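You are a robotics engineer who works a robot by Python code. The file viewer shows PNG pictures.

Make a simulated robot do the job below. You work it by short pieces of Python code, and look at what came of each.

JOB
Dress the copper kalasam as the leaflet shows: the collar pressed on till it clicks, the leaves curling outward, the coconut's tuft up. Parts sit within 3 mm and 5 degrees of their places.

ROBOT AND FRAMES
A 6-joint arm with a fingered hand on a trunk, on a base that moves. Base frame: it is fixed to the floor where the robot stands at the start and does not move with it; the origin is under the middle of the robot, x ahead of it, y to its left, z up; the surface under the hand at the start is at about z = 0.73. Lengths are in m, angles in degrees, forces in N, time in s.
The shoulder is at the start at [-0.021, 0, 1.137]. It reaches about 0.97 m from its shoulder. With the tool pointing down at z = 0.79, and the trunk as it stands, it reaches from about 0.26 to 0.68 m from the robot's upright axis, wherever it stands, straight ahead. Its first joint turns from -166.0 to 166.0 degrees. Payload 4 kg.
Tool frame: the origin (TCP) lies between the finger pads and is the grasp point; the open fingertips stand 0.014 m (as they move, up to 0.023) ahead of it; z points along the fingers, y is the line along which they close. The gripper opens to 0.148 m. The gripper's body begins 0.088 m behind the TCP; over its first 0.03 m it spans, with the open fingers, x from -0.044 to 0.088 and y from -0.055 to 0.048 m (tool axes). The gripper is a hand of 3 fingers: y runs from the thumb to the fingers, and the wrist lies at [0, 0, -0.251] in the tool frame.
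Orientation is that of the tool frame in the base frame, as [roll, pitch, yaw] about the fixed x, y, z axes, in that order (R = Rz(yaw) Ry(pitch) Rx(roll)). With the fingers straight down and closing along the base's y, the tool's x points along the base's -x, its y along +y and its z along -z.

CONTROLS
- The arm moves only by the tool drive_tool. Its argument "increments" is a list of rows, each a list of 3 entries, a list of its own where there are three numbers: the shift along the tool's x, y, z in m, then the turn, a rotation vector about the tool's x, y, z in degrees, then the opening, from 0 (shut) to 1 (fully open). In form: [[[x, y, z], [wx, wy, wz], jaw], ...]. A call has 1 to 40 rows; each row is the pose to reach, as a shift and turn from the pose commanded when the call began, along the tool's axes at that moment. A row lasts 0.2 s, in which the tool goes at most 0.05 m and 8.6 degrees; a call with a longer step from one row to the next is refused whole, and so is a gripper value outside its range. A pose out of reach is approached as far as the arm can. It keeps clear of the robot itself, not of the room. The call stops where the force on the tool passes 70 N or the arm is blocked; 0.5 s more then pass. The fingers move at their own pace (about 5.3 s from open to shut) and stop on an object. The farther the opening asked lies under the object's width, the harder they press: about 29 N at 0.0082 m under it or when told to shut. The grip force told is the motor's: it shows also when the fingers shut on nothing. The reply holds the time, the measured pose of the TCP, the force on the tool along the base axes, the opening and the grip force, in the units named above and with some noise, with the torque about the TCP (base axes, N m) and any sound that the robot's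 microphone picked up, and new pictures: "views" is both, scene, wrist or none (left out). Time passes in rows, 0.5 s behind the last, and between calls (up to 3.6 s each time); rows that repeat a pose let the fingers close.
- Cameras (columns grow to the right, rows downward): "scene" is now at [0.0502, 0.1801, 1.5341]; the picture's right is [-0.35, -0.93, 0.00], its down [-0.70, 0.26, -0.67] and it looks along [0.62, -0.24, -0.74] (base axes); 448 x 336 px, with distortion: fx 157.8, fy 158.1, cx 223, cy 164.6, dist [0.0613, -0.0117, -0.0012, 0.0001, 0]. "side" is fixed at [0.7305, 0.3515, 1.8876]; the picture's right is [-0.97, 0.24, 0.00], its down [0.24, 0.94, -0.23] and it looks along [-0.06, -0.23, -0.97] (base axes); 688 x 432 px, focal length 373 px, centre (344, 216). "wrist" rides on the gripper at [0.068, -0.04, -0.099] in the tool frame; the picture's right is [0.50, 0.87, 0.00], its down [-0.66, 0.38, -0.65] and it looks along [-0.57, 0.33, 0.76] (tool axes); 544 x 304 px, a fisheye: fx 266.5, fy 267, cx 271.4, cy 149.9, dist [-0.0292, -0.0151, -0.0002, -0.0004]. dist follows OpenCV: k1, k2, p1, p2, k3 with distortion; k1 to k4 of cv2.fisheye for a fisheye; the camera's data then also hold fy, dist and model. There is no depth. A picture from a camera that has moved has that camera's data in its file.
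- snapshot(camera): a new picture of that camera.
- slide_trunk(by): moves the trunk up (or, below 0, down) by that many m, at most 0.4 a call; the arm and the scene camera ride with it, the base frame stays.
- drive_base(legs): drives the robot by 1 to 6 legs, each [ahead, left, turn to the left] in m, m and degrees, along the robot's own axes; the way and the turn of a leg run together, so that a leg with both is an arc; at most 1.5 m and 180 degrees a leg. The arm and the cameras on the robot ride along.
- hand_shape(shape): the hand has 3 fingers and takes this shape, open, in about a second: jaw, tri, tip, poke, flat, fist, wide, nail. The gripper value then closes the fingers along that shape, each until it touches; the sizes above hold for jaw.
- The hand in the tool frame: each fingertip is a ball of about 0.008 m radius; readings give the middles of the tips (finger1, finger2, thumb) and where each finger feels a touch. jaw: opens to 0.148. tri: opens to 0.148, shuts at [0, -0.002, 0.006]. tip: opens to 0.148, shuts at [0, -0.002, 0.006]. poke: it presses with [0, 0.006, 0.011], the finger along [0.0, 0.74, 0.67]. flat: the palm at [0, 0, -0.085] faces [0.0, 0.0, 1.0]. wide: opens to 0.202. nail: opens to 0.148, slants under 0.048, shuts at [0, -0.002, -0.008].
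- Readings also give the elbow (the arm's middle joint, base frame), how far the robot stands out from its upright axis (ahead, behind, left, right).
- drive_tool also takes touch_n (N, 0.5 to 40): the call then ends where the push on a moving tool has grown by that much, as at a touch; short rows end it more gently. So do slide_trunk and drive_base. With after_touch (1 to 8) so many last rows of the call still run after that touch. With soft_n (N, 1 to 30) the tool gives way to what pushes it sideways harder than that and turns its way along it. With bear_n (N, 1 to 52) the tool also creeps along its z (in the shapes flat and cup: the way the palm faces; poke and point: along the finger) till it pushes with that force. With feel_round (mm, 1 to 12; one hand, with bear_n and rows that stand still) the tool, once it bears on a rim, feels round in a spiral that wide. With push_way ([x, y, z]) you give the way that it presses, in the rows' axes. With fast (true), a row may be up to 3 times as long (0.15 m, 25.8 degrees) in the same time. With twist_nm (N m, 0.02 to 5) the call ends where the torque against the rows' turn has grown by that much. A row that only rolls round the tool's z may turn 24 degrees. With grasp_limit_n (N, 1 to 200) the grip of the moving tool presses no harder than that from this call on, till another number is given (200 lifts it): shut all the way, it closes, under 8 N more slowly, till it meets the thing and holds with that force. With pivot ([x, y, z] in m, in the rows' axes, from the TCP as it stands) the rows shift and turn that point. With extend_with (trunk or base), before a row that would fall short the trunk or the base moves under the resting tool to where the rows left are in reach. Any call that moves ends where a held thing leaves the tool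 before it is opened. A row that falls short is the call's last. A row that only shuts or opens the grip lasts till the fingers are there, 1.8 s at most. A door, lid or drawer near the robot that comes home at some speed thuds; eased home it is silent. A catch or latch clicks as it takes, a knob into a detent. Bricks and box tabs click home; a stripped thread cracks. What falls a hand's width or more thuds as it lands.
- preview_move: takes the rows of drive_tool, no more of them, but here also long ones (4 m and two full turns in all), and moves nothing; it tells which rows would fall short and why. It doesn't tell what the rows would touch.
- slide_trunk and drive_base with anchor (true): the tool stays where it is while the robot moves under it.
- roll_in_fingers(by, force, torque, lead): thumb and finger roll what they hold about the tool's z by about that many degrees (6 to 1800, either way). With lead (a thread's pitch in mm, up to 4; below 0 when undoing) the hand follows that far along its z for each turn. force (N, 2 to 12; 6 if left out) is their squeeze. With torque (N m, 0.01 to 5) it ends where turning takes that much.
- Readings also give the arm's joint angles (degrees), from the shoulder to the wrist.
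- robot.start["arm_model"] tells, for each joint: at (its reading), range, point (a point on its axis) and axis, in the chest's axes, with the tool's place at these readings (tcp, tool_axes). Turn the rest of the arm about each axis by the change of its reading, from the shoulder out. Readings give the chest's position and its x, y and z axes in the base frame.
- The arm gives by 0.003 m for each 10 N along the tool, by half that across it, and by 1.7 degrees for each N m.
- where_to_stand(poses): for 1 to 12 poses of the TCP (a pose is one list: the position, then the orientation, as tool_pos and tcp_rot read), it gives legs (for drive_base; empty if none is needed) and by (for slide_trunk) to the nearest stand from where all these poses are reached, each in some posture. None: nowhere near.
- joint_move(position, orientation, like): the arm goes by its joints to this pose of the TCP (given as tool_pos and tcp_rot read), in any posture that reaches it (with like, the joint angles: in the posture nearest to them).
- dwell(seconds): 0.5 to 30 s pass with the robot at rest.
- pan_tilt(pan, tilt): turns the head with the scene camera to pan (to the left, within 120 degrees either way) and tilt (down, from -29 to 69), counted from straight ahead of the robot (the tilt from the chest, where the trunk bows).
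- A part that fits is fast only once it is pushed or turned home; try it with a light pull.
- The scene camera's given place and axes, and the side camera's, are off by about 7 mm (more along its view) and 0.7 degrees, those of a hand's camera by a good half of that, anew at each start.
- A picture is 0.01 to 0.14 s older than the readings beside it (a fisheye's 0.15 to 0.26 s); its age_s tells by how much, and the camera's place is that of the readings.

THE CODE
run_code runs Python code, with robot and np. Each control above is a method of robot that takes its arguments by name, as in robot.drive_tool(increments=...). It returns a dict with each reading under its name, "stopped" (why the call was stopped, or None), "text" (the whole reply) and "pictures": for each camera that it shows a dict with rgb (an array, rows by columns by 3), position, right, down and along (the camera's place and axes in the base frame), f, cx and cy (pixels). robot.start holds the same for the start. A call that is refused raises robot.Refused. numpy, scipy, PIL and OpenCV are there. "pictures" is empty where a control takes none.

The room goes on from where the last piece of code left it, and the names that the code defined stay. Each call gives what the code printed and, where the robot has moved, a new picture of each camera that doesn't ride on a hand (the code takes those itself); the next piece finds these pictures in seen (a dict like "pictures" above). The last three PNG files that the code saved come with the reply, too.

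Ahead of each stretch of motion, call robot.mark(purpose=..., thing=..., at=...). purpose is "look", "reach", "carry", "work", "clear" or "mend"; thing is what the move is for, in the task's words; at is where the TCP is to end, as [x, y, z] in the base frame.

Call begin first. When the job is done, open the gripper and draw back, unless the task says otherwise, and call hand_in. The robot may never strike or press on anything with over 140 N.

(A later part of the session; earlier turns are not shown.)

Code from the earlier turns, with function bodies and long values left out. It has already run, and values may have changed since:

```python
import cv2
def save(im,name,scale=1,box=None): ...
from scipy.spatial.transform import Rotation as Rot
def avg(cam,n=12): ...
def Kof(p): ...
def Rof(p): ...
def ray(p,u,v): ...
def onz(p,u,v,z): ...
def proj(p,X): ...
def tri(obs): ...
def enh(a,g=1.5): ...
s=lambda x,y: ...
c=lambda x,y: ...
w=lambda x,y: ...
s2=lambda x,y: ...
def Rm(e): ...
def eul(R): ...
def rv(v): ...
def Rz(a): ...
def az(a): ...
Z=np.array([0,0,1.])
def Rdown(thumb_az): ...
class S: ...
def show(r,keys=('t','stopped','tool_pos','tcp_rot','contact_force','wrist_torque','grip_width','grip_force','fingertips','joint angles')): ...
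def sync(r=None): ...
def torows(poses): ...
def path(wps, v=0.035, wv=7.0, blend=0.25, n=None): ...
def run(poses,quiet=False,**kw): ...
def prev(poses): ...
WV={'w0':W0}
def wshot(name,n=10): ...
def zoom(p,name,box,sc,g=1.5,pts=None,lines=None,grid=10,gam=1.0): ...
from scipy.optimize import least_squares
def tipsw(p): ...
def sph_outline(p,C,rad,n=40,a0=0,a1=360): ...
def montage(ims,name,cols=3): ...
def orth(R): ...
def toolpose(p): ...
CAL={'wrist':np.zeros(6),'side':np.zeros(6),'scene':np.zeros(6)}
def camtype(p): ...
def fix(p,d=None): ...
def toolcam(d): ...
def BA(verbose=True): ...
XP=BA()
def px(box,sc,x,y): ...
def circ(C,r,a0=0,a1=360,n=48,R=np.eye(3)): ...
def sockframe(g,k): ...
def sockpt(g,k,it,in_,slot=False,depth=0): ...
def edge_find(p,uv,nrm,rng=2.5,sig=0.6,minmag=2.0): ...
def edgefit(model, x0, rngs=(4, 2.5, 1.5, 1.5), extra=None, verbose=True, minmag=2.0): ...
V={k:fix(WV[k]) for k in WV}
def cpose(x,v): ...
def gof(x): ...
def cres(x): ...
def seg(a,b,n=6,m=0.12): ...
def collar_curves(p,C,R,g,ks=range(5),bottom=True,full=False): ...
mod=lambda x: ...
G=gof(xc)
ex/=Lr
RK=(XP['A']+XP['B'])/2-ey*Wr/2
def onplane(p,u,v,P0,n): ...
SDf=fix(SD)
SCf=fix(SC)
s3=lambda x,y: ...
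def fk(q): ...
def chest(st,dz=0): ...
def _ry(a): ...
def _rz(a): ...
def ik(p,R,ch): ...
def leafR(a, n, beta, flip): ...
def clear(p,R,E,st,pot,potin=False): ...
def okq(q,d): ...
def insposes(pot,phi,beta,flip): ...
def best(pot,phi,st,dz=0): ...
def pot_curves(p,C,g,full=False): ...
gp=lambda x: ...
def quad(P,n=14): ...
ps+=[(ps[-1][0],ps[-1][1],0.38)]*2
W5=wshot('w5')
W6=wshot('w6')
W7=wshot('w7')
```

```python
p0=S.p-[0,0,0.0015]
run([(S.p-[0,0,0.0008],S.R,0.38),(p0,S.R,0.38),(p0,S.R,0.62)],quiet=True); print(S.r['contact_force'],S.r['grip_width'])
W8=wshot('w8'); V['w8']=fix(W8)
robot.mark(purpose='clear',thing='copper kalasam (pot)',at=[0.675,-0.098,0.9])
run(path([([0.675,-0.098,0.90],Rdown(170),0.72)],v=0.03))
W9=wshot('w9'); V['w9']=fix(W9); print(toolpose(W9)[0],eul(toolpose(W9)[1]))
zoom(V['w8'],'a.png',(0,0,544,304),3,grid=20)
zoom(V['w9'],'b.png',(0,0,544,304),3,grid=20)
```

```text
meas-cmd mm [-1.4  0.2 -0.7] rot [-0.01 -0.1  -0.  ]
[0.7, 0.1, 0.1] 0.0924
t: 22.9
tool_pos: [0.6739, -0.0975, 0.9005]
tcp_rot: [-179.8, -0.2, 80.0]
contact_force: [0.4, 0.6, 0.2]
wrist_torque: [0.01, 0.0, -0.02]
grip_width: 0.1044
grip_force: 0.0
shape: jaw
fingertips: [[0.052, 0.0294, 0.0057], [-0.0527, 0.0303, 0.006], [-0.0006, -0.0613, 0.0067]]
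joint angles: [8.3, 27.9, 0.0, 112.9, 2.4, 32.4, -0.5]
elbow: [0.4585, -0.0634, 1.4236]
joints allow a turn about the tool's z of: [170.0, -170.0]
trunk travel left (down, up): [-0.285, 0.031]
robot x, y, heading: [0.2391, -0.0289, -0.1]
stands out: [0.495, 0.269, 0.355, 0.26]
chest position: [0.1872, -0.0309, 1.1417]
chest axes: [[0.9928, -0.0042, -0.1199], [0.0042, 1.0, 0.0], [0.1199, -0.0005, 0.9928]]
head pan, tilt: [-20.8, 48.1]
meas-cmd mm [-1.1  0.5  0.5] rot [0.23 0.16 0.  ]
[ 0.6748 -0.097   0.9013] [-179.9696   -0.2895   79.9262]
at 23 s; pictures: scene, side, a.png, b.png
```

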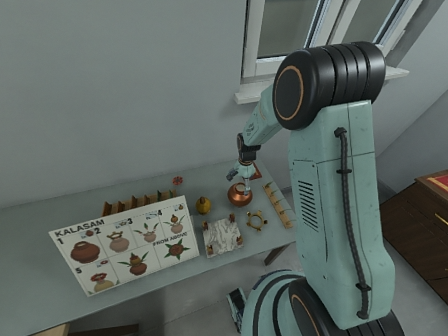

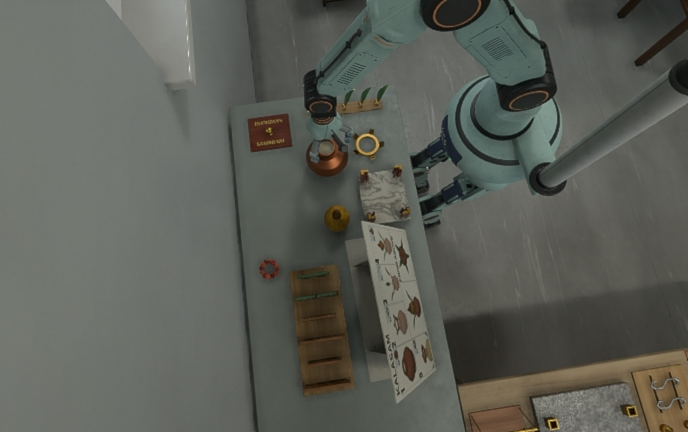

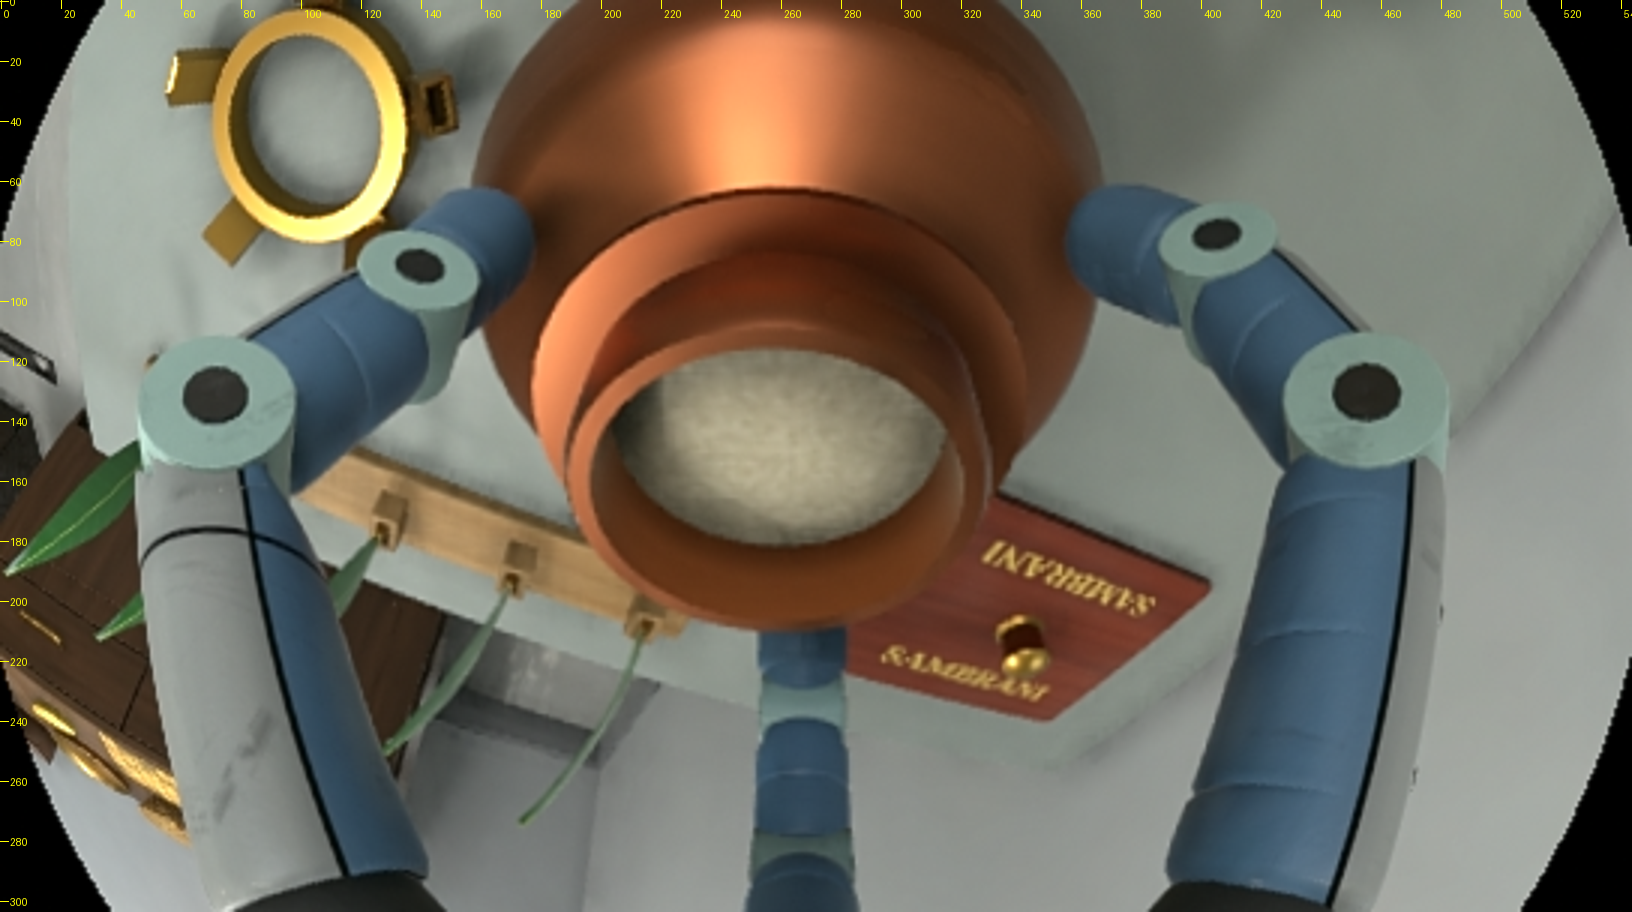

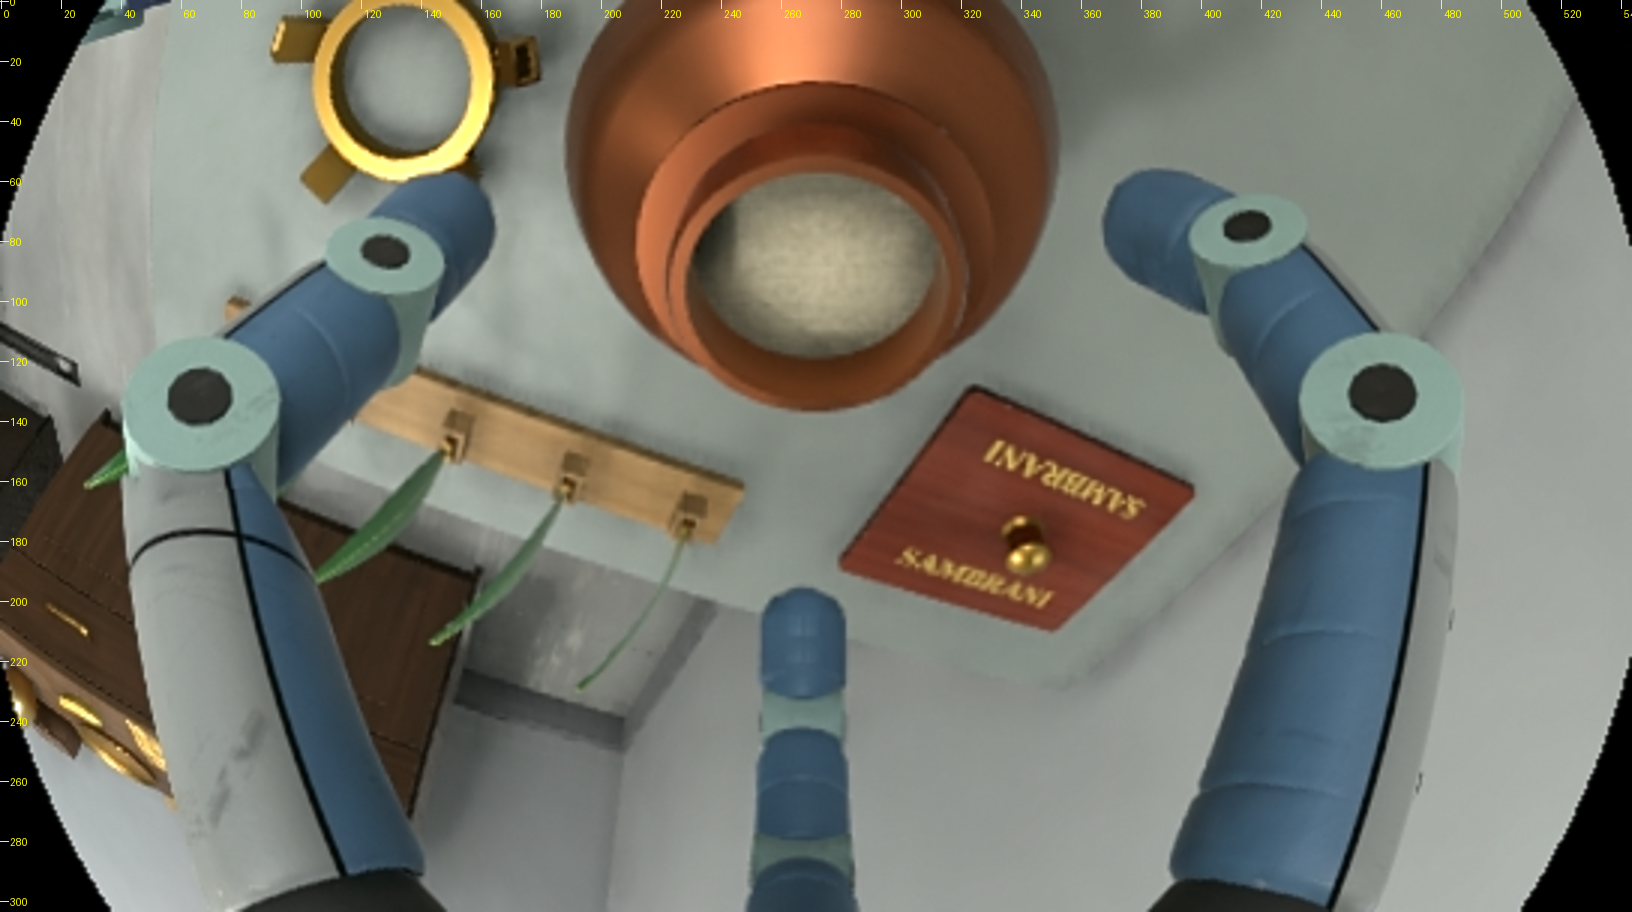

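```python
for a,b,c_ in [((711,388),(1163,338),(938,430)),((577,408),(938,585),(906,334))]:
    print(tri([(SDf,*s(*a)[1:]),(V['w0'],*w(*b)[1:]),(SCf,*c(*c_)[1:])]))
tc=toolcam(CAL['wrist'])
for nm,pts in [('r61',[((373,247),(1256,223)),((196,396),(1393,392))]),('r54',[((420,265),(1216,234)),((215,394),(1366,392))]),('r39',[((490,299),(1141,257)),((256,394),(1314,393))])]:
    for l,r_ in pts:
        l=np.array(l)/3-.5;r_=np.array(r_)/3-.5
        print(nm,onplane(tc,*l,np.array([0.0105,0,0]),np.array([1,0,0.])),Rz(-120)@onplane(tc,*r_,0.0105*az(-60),az(120)))
for v in('w7','w8','w9'):
    edgefit(lambda x:[(V[v],collar_curves(V[v],np.r_[x[:2],744.7]*1e-3,Rz(x[2]),G,ks=[0,1,3]))],[544,-124,166],rngs=(6,3,1.5,1.5))
zoom(V['w7'],'a.png',(50,0,170,105),11,g=2,gam=.8)
```

```text
(array([ 0.4733, -0.    ,  0.8061]), [array([0.7, 0.2]), array([-1.4,  0.8]), array([0. , 0.1])])
(array([ 0.5808, -0.0106,  0.8096]), [array([-0.5, -0.2]), array([0.9, 0.6]), array([0.2, 0.2])])
r61 [ 0.0105 -0.0628 -0.0208] [-0.0105 -0.0683 -0.0202]
r61 [ 0.0105 -0.0678 -0.0524] [-0.0105 -0.0673 -0.0522]
r54 [ 0.0105 -0.0563 -0.0204] [-0.0105 -0.0631 -0.019 ]
r54 [ 0.0105 -0.0661 -0.0512] [-0.0105 -0.065  -0.0508]
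r39 [ 0.0105 -0.0465 -0.0211] [-0.0105 -0.0535 -0.0171]
r39 [ 0.0105 -0.0624 -0.049 ] [-0.0105 -0.0605 -0.0482]
fit [ 545.3  -121.55  159.96] sd [0.1  0.14 0.2 ] n [119] med px 0.54
fit [ 538.26 -123.83  165.93] sd [0.06 0.05 0.1 ] n [235] med px 0.17
fit [ 539.98 -118.56  169.32] sd [0.17 0.21 0.37] n [102] med px 0.35
at 23 s; pictures: a.png
```

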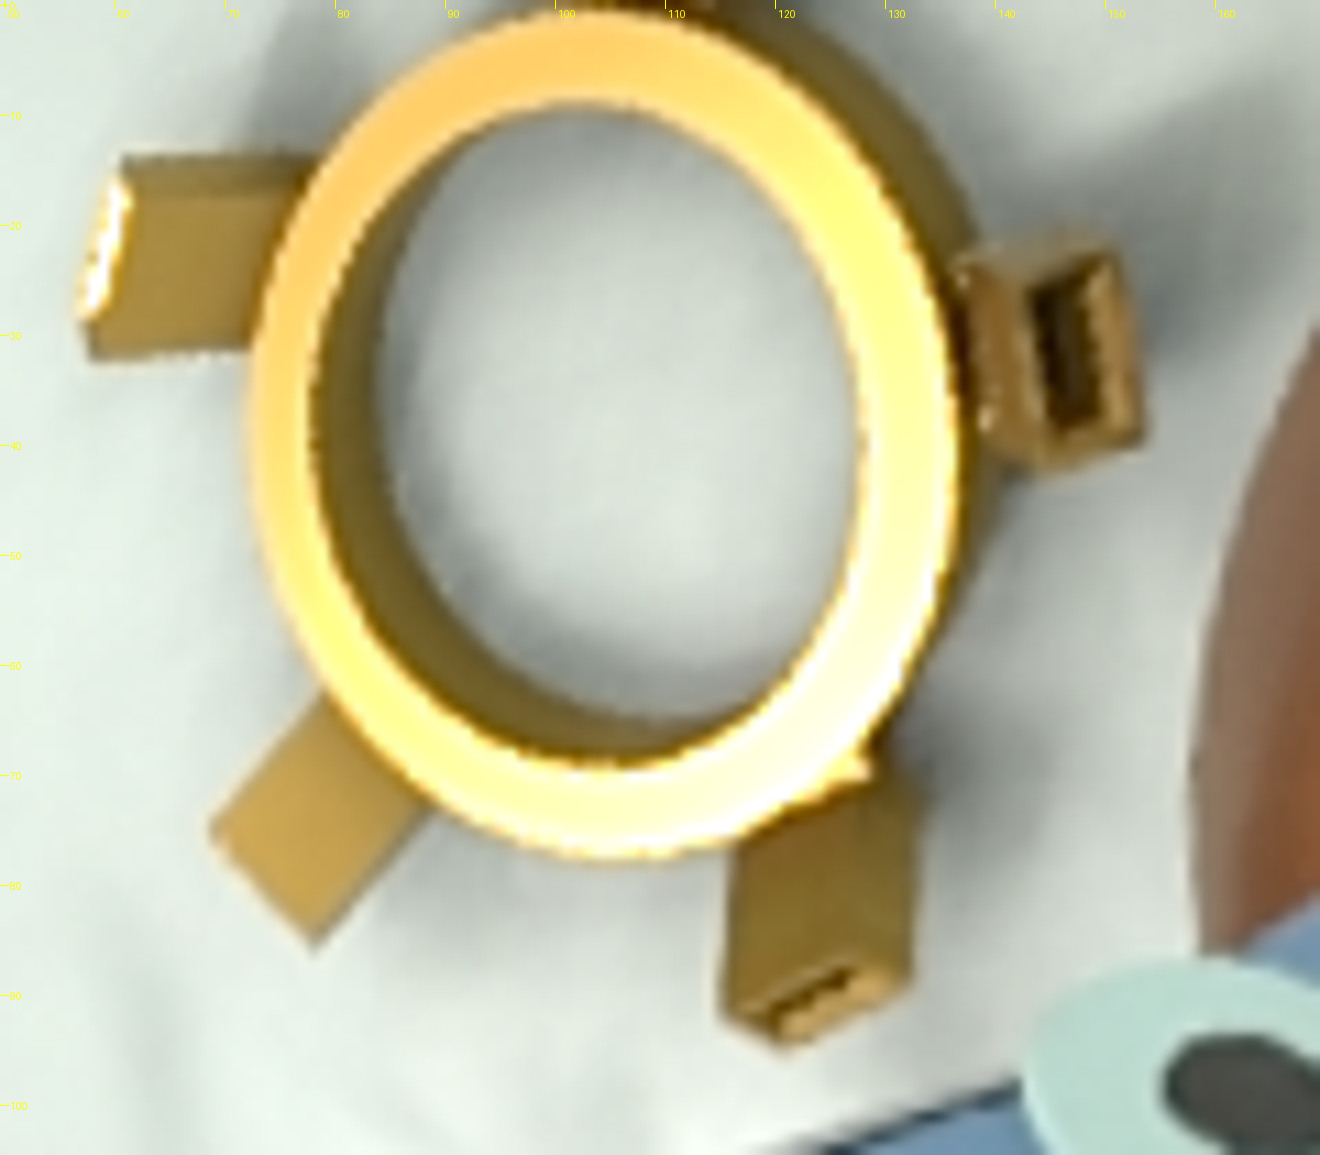

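```python
for v in('w7','w9'):
    edgefit(lambda x:[(V[v],collar_curves(V[v],np.r_[x[:2],744.7]*1e-3,Rz(x[2]),G,ks=[0,1,3]))],[538.3,-124,166],rngs=(2.5,1.5,1.5))
def curchest(): return np.array(S.r['chest position']),orth(np.array(S.r['chest axes']).T)
CH=curchest()
for z in (0.9,0.85,0.82,0.80,0.78,0.76,0.749): print(z,ik(np.array([0.5254,-0.1208,z]),Rdown(166),CH)[0].round(1))
ps=path([([0.56,-0.116,0.895],None,None),([0.5254,-0.1208,0.85],Rdown(166),0.72),([0.5254,-0.1208,0.75],Rdown(166),0.72)]);prev(ps)
```

```text
fit [ 537.51 -122.8   166.16] sd [0.06 0.05 0.11] n [226] med px 0.19
fit [ 533.83 -122.83  165.36] sd [0.12 0.1  0.17] n [212] med px 0.48
0.9 [ 16.2  16.2   0.  139.5   6.3  17.8  -8.3]
0.85 [ 15.9  25.2   0.  139.2  11.9   9.2 -13.7]
0.82 [ 15.7  30.8   0.  138.3  23.5   4.7 -25.3]
0.8 [ 15.6  34.5   0.  137.5  53.    2.3 -54.7]
0.78 [  15.5   38.2    0.   136.5  124.6    2.2 -126.2]
0.76 [  15.4   41.8    0.   135.2  153.7    4.1 -155.3]
0.749 [  15.3   43.8    0.   134.5  159.7    5.2 -161.3]
would fall short: row 8, 9, 10 (row 8: the arm can't take that pose from this posture; short by 0.005 m and 0.0 degrees; another posture of the arm reaches the last pose; with extend_with the robot looks for a place from which the rows are in reach)
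fingertips at the last pose, as now bent (base frame): [[0.566, -0.076, 0.743], [0.541, -0.178, 0.743], [0.465, -0.105, 0.743]]
at 23 s; pictures: scene, side
```

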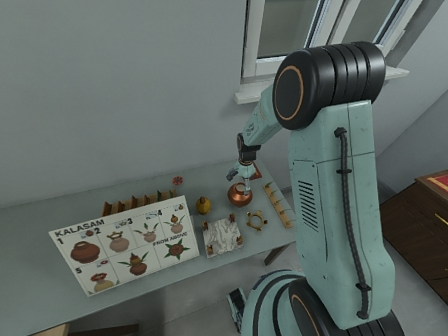

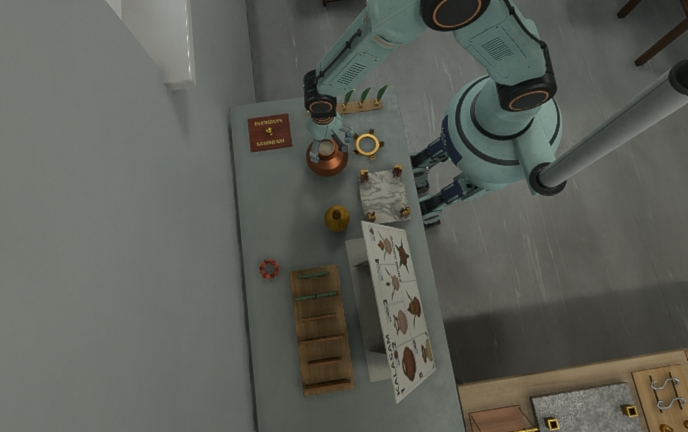

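```python
def wrap(a): return (a+180)%360-180
def other(q): q=q.copy();q[4]=wrap(q[4]+180);q[5]=-q[5];q[6]=wrap(q[6]+180);return q
def fkw(q,ch):
    p,R,pts,_=fk(q);return ch[0]+ch[1]@p,ch[1]@R,pts@ch[1].T+ch[0]
def ikn(p,R,ch,near):
    q=ik(np.array(p,float),R,ch)[0]; c_=[q,other(q)]
    q=min(c_,key=lambda u:np.abs(u-near)[4:].max() if len(np.atleast_1d(near))>1 else -u[5]*near)
    def res(x):
        P_,R_,_=fkw(np.insert(x,2,0),ch);return np.r_[(P_-p)*1e3,np.degrees(Rot.from_matrix(R_@R.T).as_rotvec())*5,(x-np.delete(q,2))*1e-3]
    return np.insert(least_squares(res,np.delete(q,2)).x,2,0)
def with_q5(p,R,ch,q5,near):
    def res(x):
        P_,R_,_=fkw(np.array([x[0],x[1],0,x[2],q5,x[3],x[4]]),ch);return np.r_[(P_-p)*1e4,np.degrees(Rot.from_matrix(R_@R.T).as_rotvec())]
    x=least_squares(res,near[[0,1,3,5,6]]).x;q=np.array([x[0],x[1],0,x[2],q5,x[3],x[4]]);return q,fkw(q,ch)[1]
def desing(ps,ch,lim=4.2):
    # lean the tool by at most ~2 deg so that joint 5 stays small while the wrist passes straight
    out=[];q=np.array(S.r['joint angles'])
    for p,R,j in ps:
        q,_=with_q5(p,R,ch,0,q);qe=ik(p,R,ch)[0];qe=qe if abs(qe[4])<90 else other(qe)
        if abs(qe[4])>lim*abs(q[5]): q,R=with_q5(p,R,ch,np.sign(qe[4])*lim*abs(q[5]),q)
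        else: q=qe
        out.append((p,R,j));print(p.round(3),q.round(1))
    return out
ps=path([([0.56,-0.116,0.895],None,None),([0.5254,-0.1208,0.85],Rdown(166),0.72),([0.5254,-0.1208,0.749],Rdown(166),0.72)],v=0.03);ps=desing(ps,CH);prev(ps)
POT=np.array([0.677,-0.097])
def pickpose(i,beta,flip,tilt=13.5,h=0.048):
    t=np.radians(tilt);a=np.cos(t)*Z-np.sin(t)*ex;n=-np.cos(t)*ex-np.sin(t)*Z
    return RK+ex*(0.0546*(3-i)-0.006)+Z*h,leafR(a,n,beta,flip)
for i in range(1,6):
    for beta,flip in [(0,1),(0,-1),(30,1),(35,-1)]:
        q,d,E=ik(*pickpose(i,beta,flip),CH);print('leaf',i,beta,flip,q.round(0),other(q)[4:].round(0),round(d,3))
for phi in (12,84,156,228,300):
    for beta,flip in [(0,1),(0,-1),(30,1),(35,-1)]:
        p,R=insposes(POT,phi,beta,flip)[1];q,d,E=ik(p,R,CH)
        if q is not None: print('sock',phi,beta,flip,q.round(0),other(q)[4:].round(0),round(d,3),{k:round(v,3) for k,v in clear(p,R,E,(0.239,-0.029),POT).items()})
```

```text
[ 0.661 -0.1    0.899] [  8.7  27.1   0.  115.4   2.   30.8  -0.6]
[ 0.634 -0.104  0.898] [  9.8  24.8   0.  120.6   2.5  27.8  -2.2]
[ 0.607 -0.109  0.897] [ 11.1  22.7   0.  125.6   3.1  24.9  -4.2]
[ 0.58  -0.113  0.895] [ 12.6  21.    0.  130.4   4.   21.9  -6.3]
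[ 0.557 -0.116  0.885] [ 13.9  20.9   0.  134.4   5.3  18.1  -8.2]
[ 0.539 -0.119  0.866] [ 15.   22.9   0.  137.3   7.8  13.3 -10.3]
[ 0.529 -0.12   0.842] [ 15.6  26.8   0.  138.5  12.9   8.3 -14.9]
[ 0.525 -0.121  0.816] [ 15.1  31.6   0.  138.   15.    4.2 -16.2]
[ 0.525 -0.121  0.788] [ 14.3  36.7   0.  137.   -1.2  -0.4   0.8]
[ 0.525 -0.121  0.76 ] [ 14.9  41.8   0.  135.4 -15.6  -4.3  14.5]
[ 0.525 -0.121  0.749] [ 15.3  43.8   0.  134.5 -20.3  -5.2  18.7]
every row is in reach
fingertips at the last pose, as now bent (base frame): [[0.566, -0.076, 0.742], [0.541, -0.178, 0.742], [0.465, -0.105, 0.742]]
leaf 1 0 1 [ 30.  45.   0. 108.  48.  12. -71.] [-132.  -12.  109.] 0.484
leaf 1 0 -1 [ 30.  45.   0. 108.  48.  12. 109.] [-132.  -12.  -71.] 0.484
leaf 1 30 1 [  15.   47.    0.  113. -100.   26.   91.] [ 80. -26. -89.] 0.462
leaf 1 35 -1 [ 43.  59.   0.  86.  50.  57. 100.] [-130.  -57.  -80.] 0.577
leaf 2 0 1 [  33.   42.    0.  118.   80.   10. -106.] [-100.  -10.   74.] 0.437
leaf 2 0 -1 [ 33.  42.   0. 118.  80.  10.  74.] [-100.  -10. -106.] 0.437
leaf 2 30 1 [  16.   45.    0.  123. -116.   28.  108.] [ 64. -28. -72.] 0.411
leaf 2 35 -1 [46. 55.  0. 96. 51. 54. 92.] [-129.  -54.  -88.] 0.537
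leaf 3 0 1 [  37.   40.    0.  127.  112.   12. -142.] [-68. -12.  38.] 0.391
leaf 3 0 -1 [ 37.  40.   0. 127. 112.  12.  38.] [ -68.  -12. -142.] 0.391
leaf 3 30 1 [  18.   44.    0.  132. -130.   33.  122.] [ 50. -33. -58.] 0.362
leaf 3 35 -1 [ 50.  53.   0. 105.  52.  51.  85.] [-128.  -51.  -95.] 0.5
leaf 4 0 1 [  42.   39.    0.  135.  129.   16. -165.] [-51. -16.  15.] 0.348
leaf 4 0 -1 [ 42.  39.   0. 135. 129.  16.  15.] [ -51.  -16. -165.] 0.348
leaf 4 30 1 [  20.   44.    0.  141. -141.   39.  133.] [ 39. -39. -47.] 0.313
leaf 4 35 -1 [ 55.  52.   0. 112.  52.  49.  77.] [-128.  -49. -103.] 0.466
leaf 5 0 1 [ 48.  39.   0. 142. 138.  21. 180.] [-42. -21.  -0.] 0.309
leaf 5 0 -1 [ 48.  39.   0. 142. 138.  21.  -0.] [-42. -21. 180.] 0.309
leaf 5 30 1 [  24.   46.    0.  149. -150.   48.  140.] [ 30. -48. -40.] 0.268
leaf 5 35 -1 [ 61.  51.   0. 118.  51.  47.  71.] [-129.  -47. -109.] 0.436
sock 12 35 -1 [-11.  68.   0.  46. -38. 104. -11.] [ 142. -104.  169.] 0.693 {'wall': np.float64(0.069), 'leaflet': np.float64(0.141), 'obj': np.float64(0.122)}
sock 84 0 1 [-24.  43.   0.  96. -45.  72. 150.] [135. -72. -30.] 0.539 {'wall': np.float64(0.226), 'leaflet': np.float64(0.043), 'obj': np.float64(0.066)}
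sock 84 0 -1 [-24.  43.   0.  96. -45.  72. -30.] [135. -72. 150.] 0.539 {'wall': np.float64(0.265), 'leaflet': np.float64(0.043), 'obj': np.float64(0.085)}
sock 84 30 1 [-17.  57.   0.  67. -26.  99. 135.] [154. -99. -45.] 0.642 {'wall': np.float64(0.14), 'leaflet': np.float64(0.095), 'obj': np.float64(0.069)}
sock 84 35 -1 [-30.  36.   0. 124. -90.  59.  11.] [  90.  -59. -169.] 0.405 {'wall': np.float64(0.317), 'leaflet': np.float64(0.035), 'obj': np.float64(0.084)}
sock 156 0 1 [ -14.   24.    0.  159. -145.   57. -174.] [ 35. -57.   6.] 0.21 {'wall': np.float64(0.423), 'leaflet': np.float64(0.124), 'obj': np.float64(0.045)}
sock 156 0 -1 [ -14.   24.    0.  159. -145.   57.    6.] [  35.  -57. -174.] 0.21 {'wall': np.float64(0.422), 'leaflet': np.float64(0.174), 'obj': np.float64(0.045)}
sock 156 30 1 [-29.  31.   0. 140. -87.  58. 152.] [ 93. -58. -28.] 0.32 {'wall': np.float64(0.401), 'leaflet': np.float64(0.072), 'obj': np.float64(0.072)}
sock 156 35 -1 [ 28.  34.   0. 159. 138.  72.  15.] [ -42.  -72. -165.] 0.209 {'wall': np.float64(0.425), 'leaflet': np.float64(0.209), 'obj': np.float64(0.046)}
sock 228 0 1 [  45.   32.    0.  127.   75.   55. -161.] [-105.  -55.   19.] 0.39 {'wall': np.float64(0.364), 'leaflet': np.float64(0.335), 'obj': np.float64(0.178)}
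sock 228 0 -1 [ 45.  32.   0. 127.  75.  55.  19.] [-105.  -55. -161.] 0.39 {'wall': np.float64(0.331), 'leaflet': np.float64(0.344), 'obj': np.float64(0.175)}
sock 228 30 1 [ 41.  31.   0. 149. 129.  61. 155.] [-51. -61. -25.] 0.269 {'wall': np.float64(0.391), 'leaflet': np.float64(0.309), 'obj': np.float64(0.107)}
sock 228 35 -1 [41. 47.  0. 97. 42. 82. 47.] [-138.  -82. -133.] 0.535 {'wall': np.float64(0.265), 'leaflet': np.float64(0.358), 'obj': np.float64(0.198)}
sock 300 0 1 [  27.   63.    0.   52.   27.  102. -153.] [-153. -102.   27.] 0.682 {'wall': np.float64(0.099), 'leaflet': np.float64(0.372), 'obj': np.float64(0.243)}
sock 300 0 -1 [ 27.  63.   0.  52.  27. 102.  27.] [-153. -102. -153.] 0.682 {'wall': np.float64(0.099), 'leaflet': np.float64(0.368), 'obj': np.float64(0.244)}
sock 300 30 1 [  36.   53.    0.   79.   50.   82. -169.] [-130.  -82.   11.] 0.603 {'wall': np.float64(0.216), 'leaflet': np.float64(0.383), 'obj': np.float64(0.222)}
at 23 s; pictures: scene, side
```

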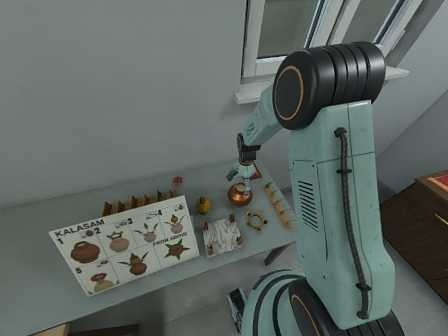

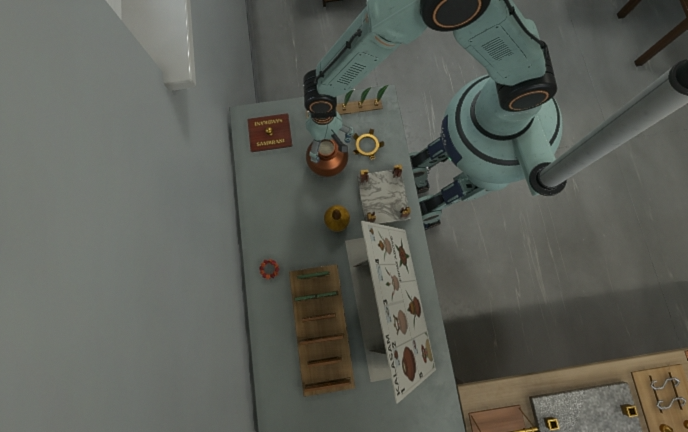

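```python
robot.mark(purpose='reach',thing='collar',at=[0.5254,-0.1208,0.749])
ps=path([([0.56,-0.116,0.895],None,None),([0.5254,-0.1208,0.85],Rdown(166),0.72),([0.5254,-0.1208,0.778],Rdown(166),0.72)],v=0.03);ps=desing(ps,CH)
run(ps)
def shot(n,k=10):
    W=wshot(n,k);V[n]=fix(W);tp,tR=toolpose(W);print(n,'tool',tp,eul(tR),'-cmd',((tp-S.p)*1e3).round(1),np.degrees(Rot.from_matrix(tR@S.R.T).as_rotvec()).round(2));return V[n]
p=shot('w10')
x=edgefit(lambda x:[(p,collar_curves(p,x[:3]*1e-3,Rz(x[3]),G))],[538,-123.5,744.7,166])
zoom(p,'a.png',(0,0,544,304),3,grid=20,lines=collar_curves(p,x[:3]*1e-3,Rz(x[3]),G,full=True))
```

```text
[ 0.661 -0.1    0.899] [  8.7  27.1   0.  115.4   2.   30.8  -0.6]
[ 0.634 -0.104  0.898] [  9.8  24.8   0.  120.6   2.5  27.8  -2.2]
[ 0.607 -0.109  0.897] [ 11.1  22.8   0.  125.6   3.1  24.9  -4.1]
[ 0.58  -0.113  0.895] [ 12.6  21.    0.  130.3   4.   22.   -6.3]
[ 0.557 -0.116  0.885] [ 13.9  20.9   0.  134.3   5.3  18.2  -8.2]
[ 0.539 -0.119  0.867] [ 15.   22.8   0.  137.2   7.7  13.4 -10.2]
[ 0.529 -0.12   0.843] [ 15.6  26.6   0.  138.5  12.6   8.4 -14.6]
[ 0.525 -0.121  0.817] [ 15.2  31.4   0.  138.   15.7   4.3 -17. ]
[ 0.525 -0.121  0.789] [ 14.3  36.5   0.  137.   -0.6  -0.2   0.2]
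[ 0.525 -0.121  0.778] [ 14.4  38.5   0.  136.6  -6.5  -2.    6. ]
t: 25.2
tool_pos: [0.5233, -0.1195, 0.7771]
tcp_rot: [179.7, 2.0, 76.1]
contact_force: [0.4, 0.3, 0.9]
wrist_torque: [0.02, 0.02, 0.0]
grip_width: 0.1045
grip_force: 0.0
shape: jaw
fingertips: [[0.052, 0.0294, 0.0057], [-0.0527, 0.0303, 0.006], [-0.0006, -0.0613, 0.0067]]
joint angles: [13.7, 38.3, 0.0, 137.0, 10.9, -2.2, -10.8]
elbow: [0.4998, -0.0951, 1.3763]
joints allow a turn about the tool's z of: [180.0, -200.0]
trunk travel left (down, up): [-0.285, 0.031]
robot x, y, heading: [0.239, -0.0289, -0.1]
stands out: [0.358, 0.269, 0.355, 0.26]
chest position: [0.1872, -0.0309, 1.1417]
chest axes: [[0.9928, -0.0042, -0.1199], [0.0042, 1.0, 0.0], [0.1199, -0.0005, 0.9928]]
head pan, tilt: [-20.8, 48.1]
meas-cmd mm [-2.1  1.3 -0.9] rot [-0.52  0.07  0.1 ]
w10 tool [ 0.5237 -0.1179  0.7781] [179.8763   2.1426  76.1497] -cmd [-1.7  2.9  0.1] [-0.62  0.28  0.15]
fit [ 537.63 -124.55  739.54  166.11] sd [0.06 0.18 0.2  0.13] n [110] med px 0.47
at 25 s; pictures: scene, side, a.png
```

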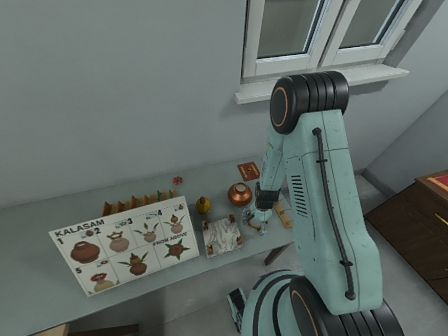

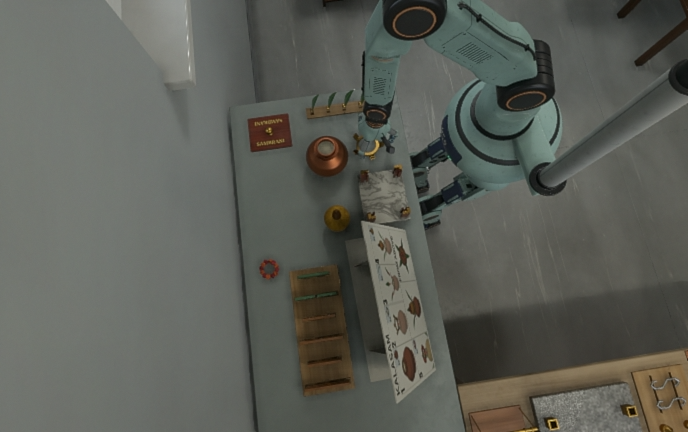

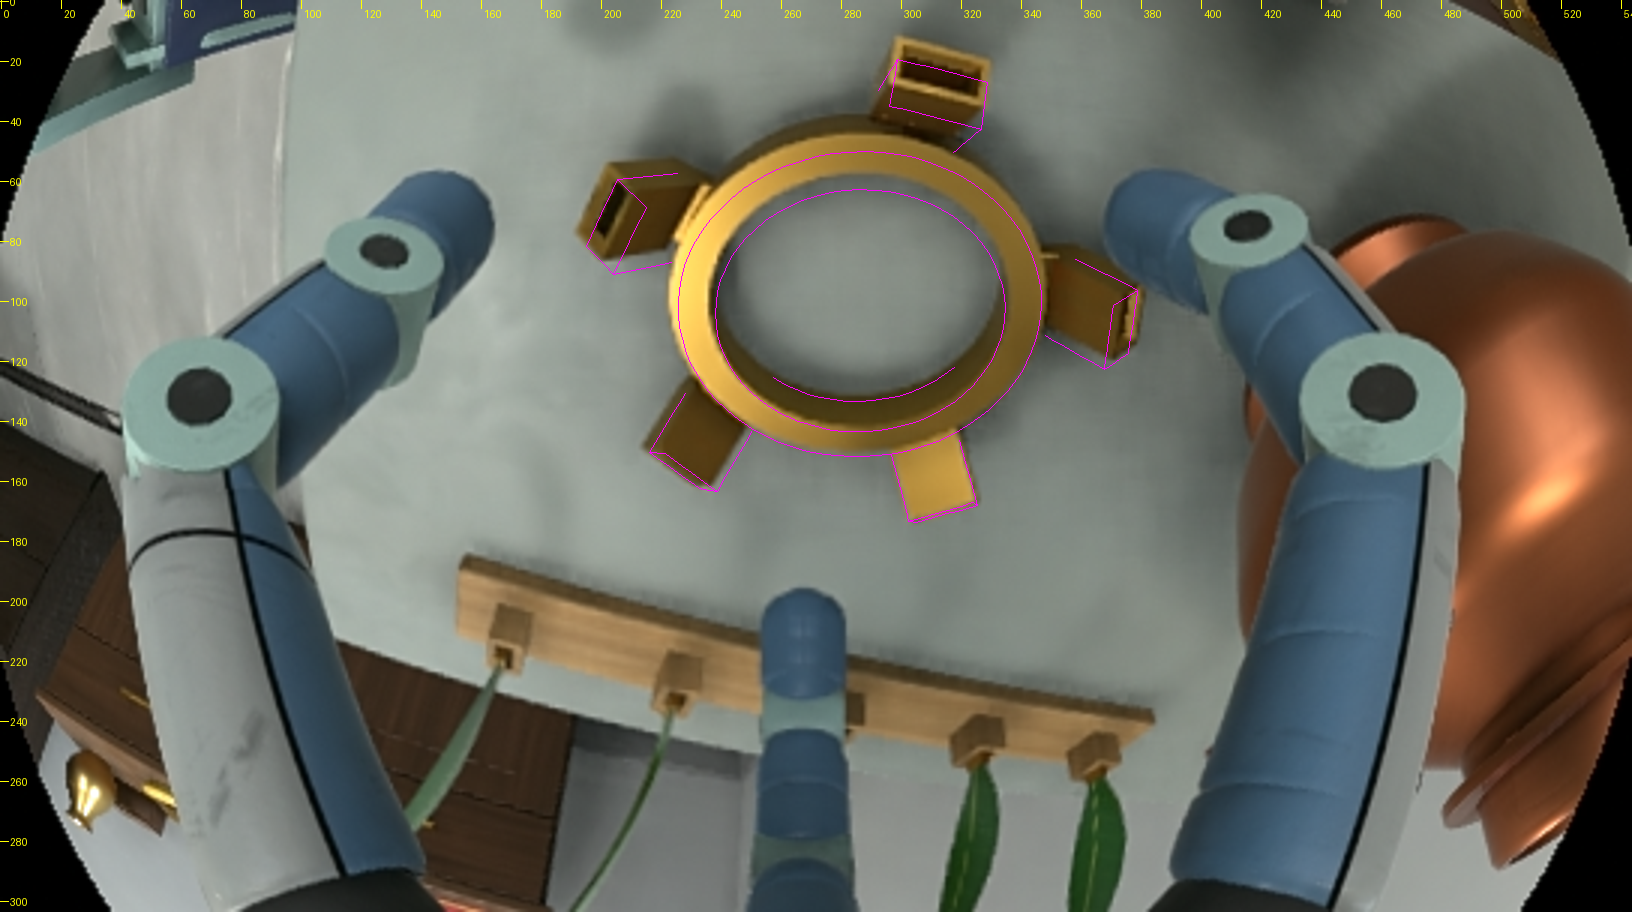

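```python
p=shot('w10b')
print(np.abs(WV['w10']['rgb']-WV['w10b']['rgb']).mean(),WV['w10b']['age_s'])
g_=lambda a:a.mean(2)[0:180,170:370].astype(np.float32)
print(cv2.phaseCorrelate(g_(WV['w10']['rgb']),g_(WV['w10b']['rgb'])))
for v in ('w10','w10b'):
    p=V[v]; C0=onz(p,285.5,101,0.7447)*1e3
    x=edgefit(lambda x:[(p,collar_curves(p,x[:3]*1e-3,Rz(x[3]),G))],[*C0,166],rngs=(4,3,2,1.5,1.5))
    x2=edgefit(lambda x:[(p,collar_curves(p,x[:3]*1e-3,rv([x[4],x[5],0])@Rz(x[3]),G))],[*x,0,0],rngs=(2,1.5,1.5))
zoom(p,'a.png',(0,0,544,304),3,grid=20,lines=collar_curves(p,x[:3]*1e-3,Rz(x[3]),G,full=True),pts=list(XP.values()))
zoom(p,'b.png',(280,5,340,55),22,g=2,gam=.8)
```

```text
w10b tool [ 0.5237 -0.1179  0.7781] [179.8763   2.1426  76.1497] -cmd [-1.7  2.9  0.1] [-0.62  0.28  0.15]
0.3837209349200207 0.196
((0.0025462897586976396, 0.007983280251863789), 1.0026664710707134)
fit [ 535.74 -120.06  743.13  166.11] sd [0.03 0.05 0.08 0.05] n [277] med px 0.14
fit [ 535.77 -120.09  743.06  166.04   -0.15    0.17] sd [0.04 0.06 0.12 0.06 0.12 0.12] n [280] med px 0.14
fit [ 535.74 -120.06  743.13  166.11] sd [0.03 0.05 0.08 0.05] n [277] med px 0.14
fit [ 535.77 -120.1   743.04  166.04   -0.16    0.16] sd [0.04 0.06 0.12 0.07 0.12 0.13] n [279] med px 0.13
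at 25 s; pictures: a.png, b.png
```

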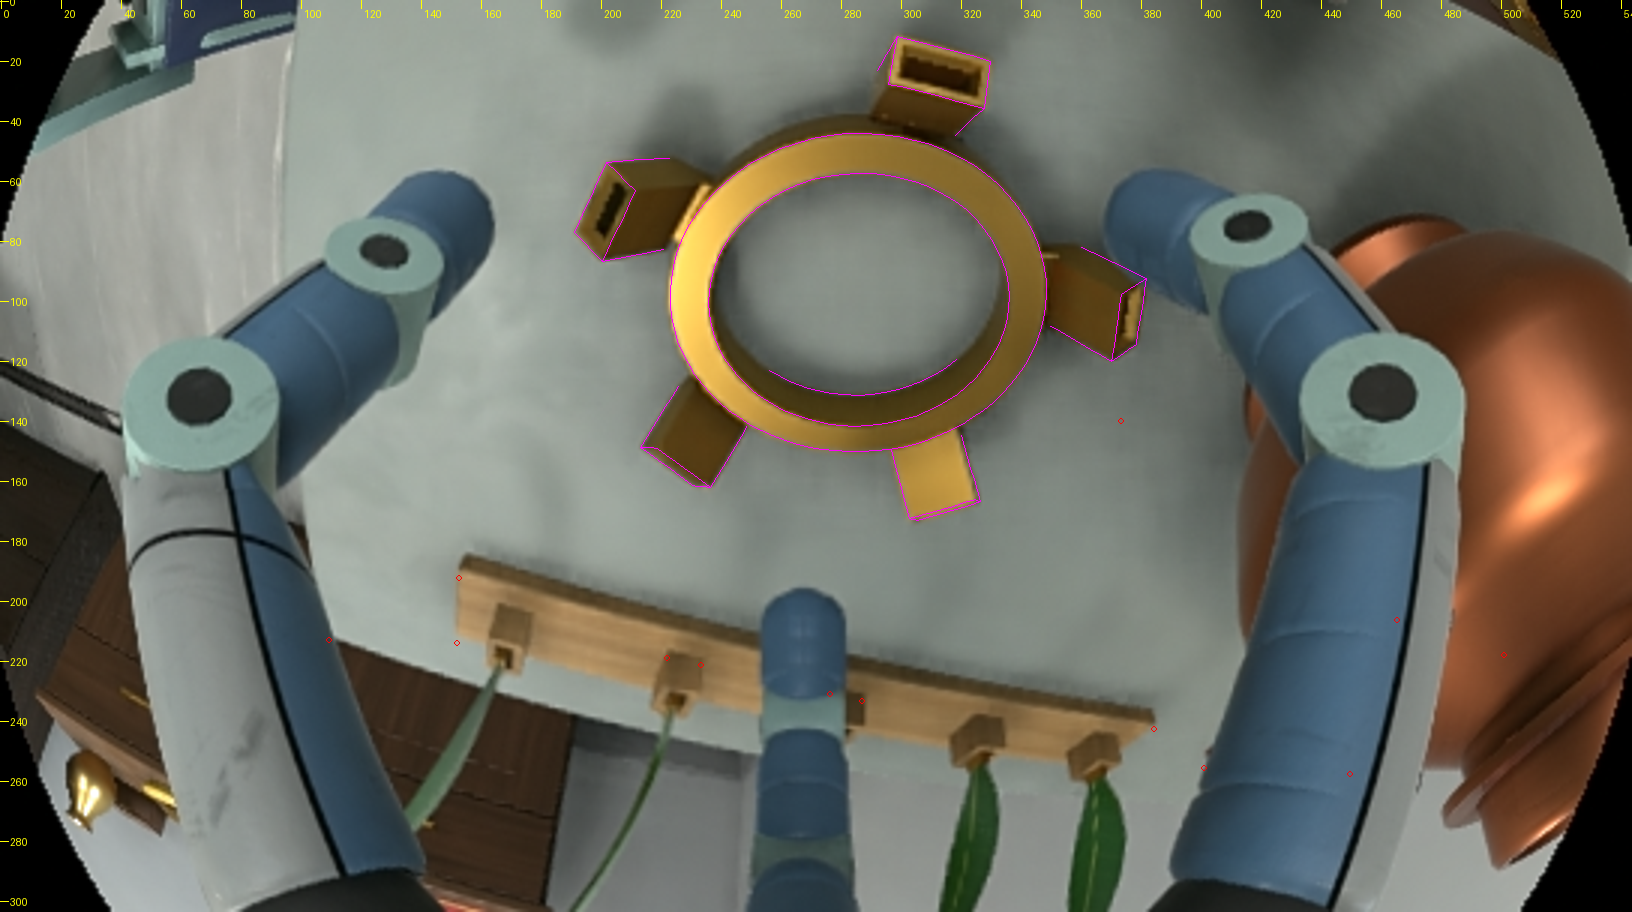

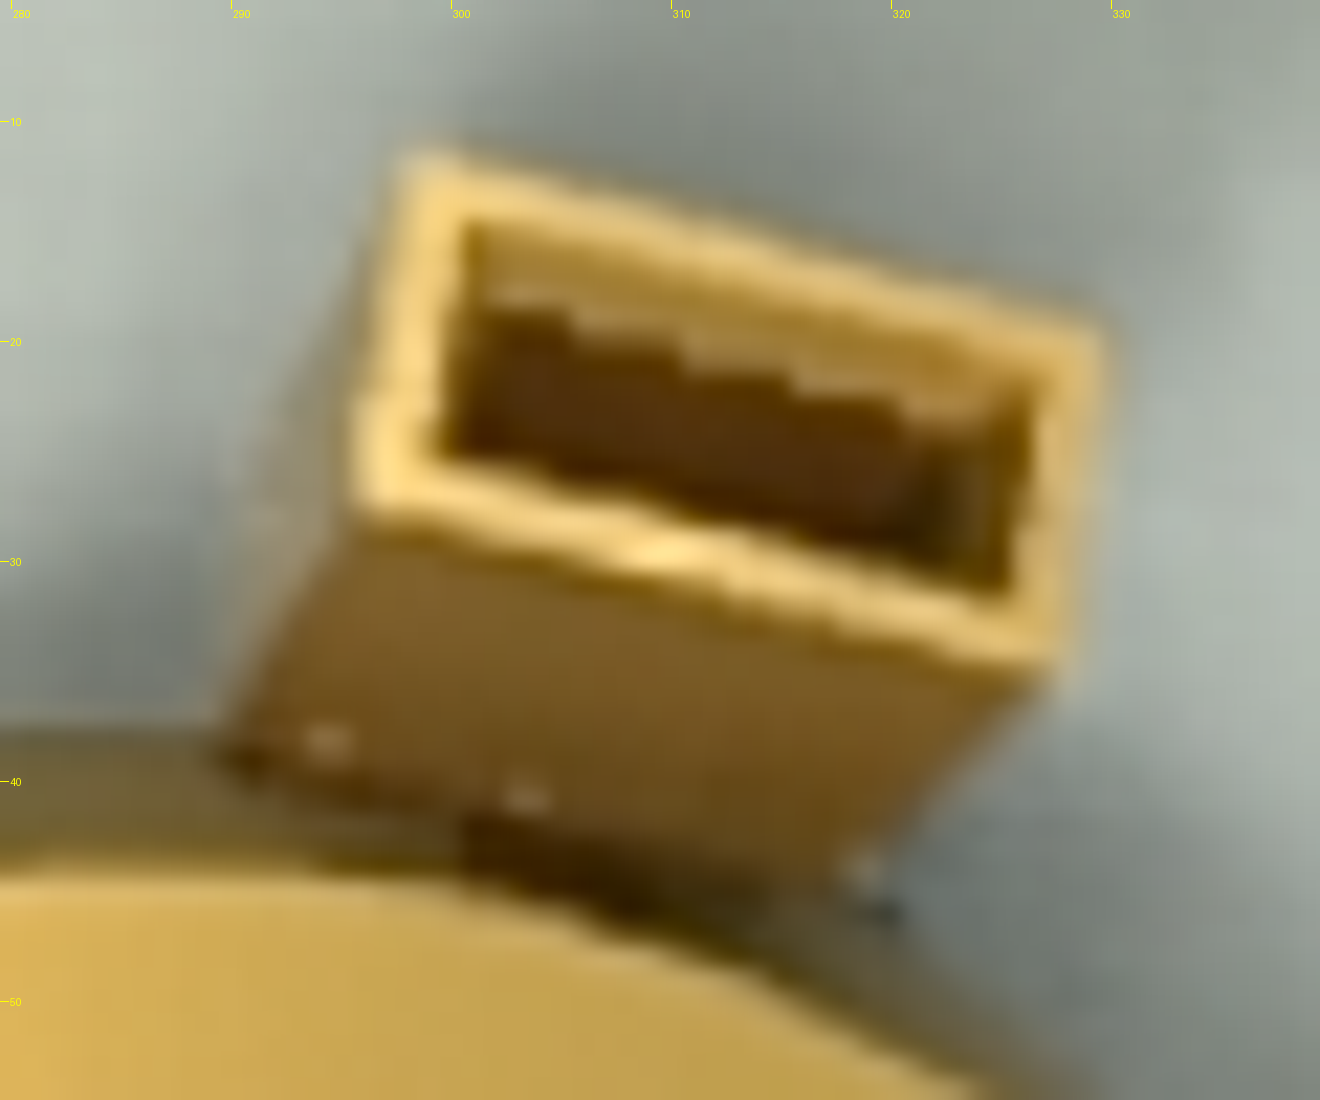

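```python
ps=path([([0.5240,-0.1185,0.752],Rdown(166.1),0.68)],v=0.012)
ps+=[(ps[-1][0]-Z*0.001*k,ps[-1][1],0.68) for k in range(1,10)]
prev(ps)
r=run(ps,touch_n=2.5)
p=shot('w11'); C0=onz(p,287,122,0.743)*1e3
def fitcollar(p,C0,R0,ks=range(5),rngs=(6,4,3,2,1.5,1.5),free=True,bottom=True):
    f=lambda x:(x[:3]*1e-3,rv(x[3:6])@R0)
    x=edgefit(lambda x:[(p,collar_curves(p,*f(x),G,ks=ks,bottom=bottom))],[*(np.array(C0)*1e3),0,0,0],rngs=rngs,extra=lambda x:x[3:5]/(2 if free else .02))
    return f(x)
C,R=fitcollar(p,[.5357,-.1201,.7431],Rz(166.1))
zoom(p,'a.png',(0,0,544,304),3,grid=20,lines=collar_curves(p,C,R,G,full=True))
```

```text
every row is in reach
fingertips at the last pose, as now bent (base frame): [[0.564, -0.073, 0.736], [0.54, -0.176, 0.737], [0.463, -0.102, 0.737]]
t: 28.4
tool_pos: [0.5219, -0.1167, 0.7465]
tcp_rot: [179.6, 0.7, 76.0]
contact_force: [-0.3, -1.1, 0.3]
wrist_torque: [0.02, -0.02, 0.01]
grip_width: 0.1017
grip_force: 0.0
shape: jaw
fingertips: [[0.0519, 0.0287, 0.0061], [-0.0502, 0.029, 0.0053], [-0.0001, -0.0581, 0.0059]]
joint angles: [14.3, 44.2, 0.0, 135.3, -9.0, -6.5, 8.4]
elbow: [0.5216, -0.101, 1.3436]
joints allow a turn about the tool's z of: [160.0, -190.0]
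trunk travel left (down, up): [-0.285, 0.031]
robot x, y, heading: [0.2391, -0.0289, -0.1]
stands out: [0.369, 0.27, 0.355, 0.26]
chest position: [0.1872, -0.0309, 1.1417]
chest axes: [[0.9928, -0.0042, -0.1199], [0.0042, 1.0, 0.0], [0.1199, -0.0005, 0.9928]]
head pan, tilt: [-20.8, 48.1]
stopped in row 12: the force on the tool changed by as much as was asked; the commanded pose now lies on the row's line, as far along as the tool got
meas-cmd mm [-2.1  1.8  3.5] rot [-0.78 -0.22 -0.1 ]
synced; stopped: stopped in row 12: the force on the tool changed by as much as was asked; the commanded pose now lies on the row's line, as far along as the tool got
w11 tool [ 0.523  -0.117   0.7455] [179.6831   0.6038  76.1219] -cmd [ 1.1 -0.3 -1. ] [0.11 0.06 0.12]
fit [ 536.1  -122.7   743.92    0.02    0.1    -0.07] sd [0.03 0.05 0.07 0.08 0.08 0.05] n [278] med px 0.14
at 28 s; pictures: scene, side, a.png
```

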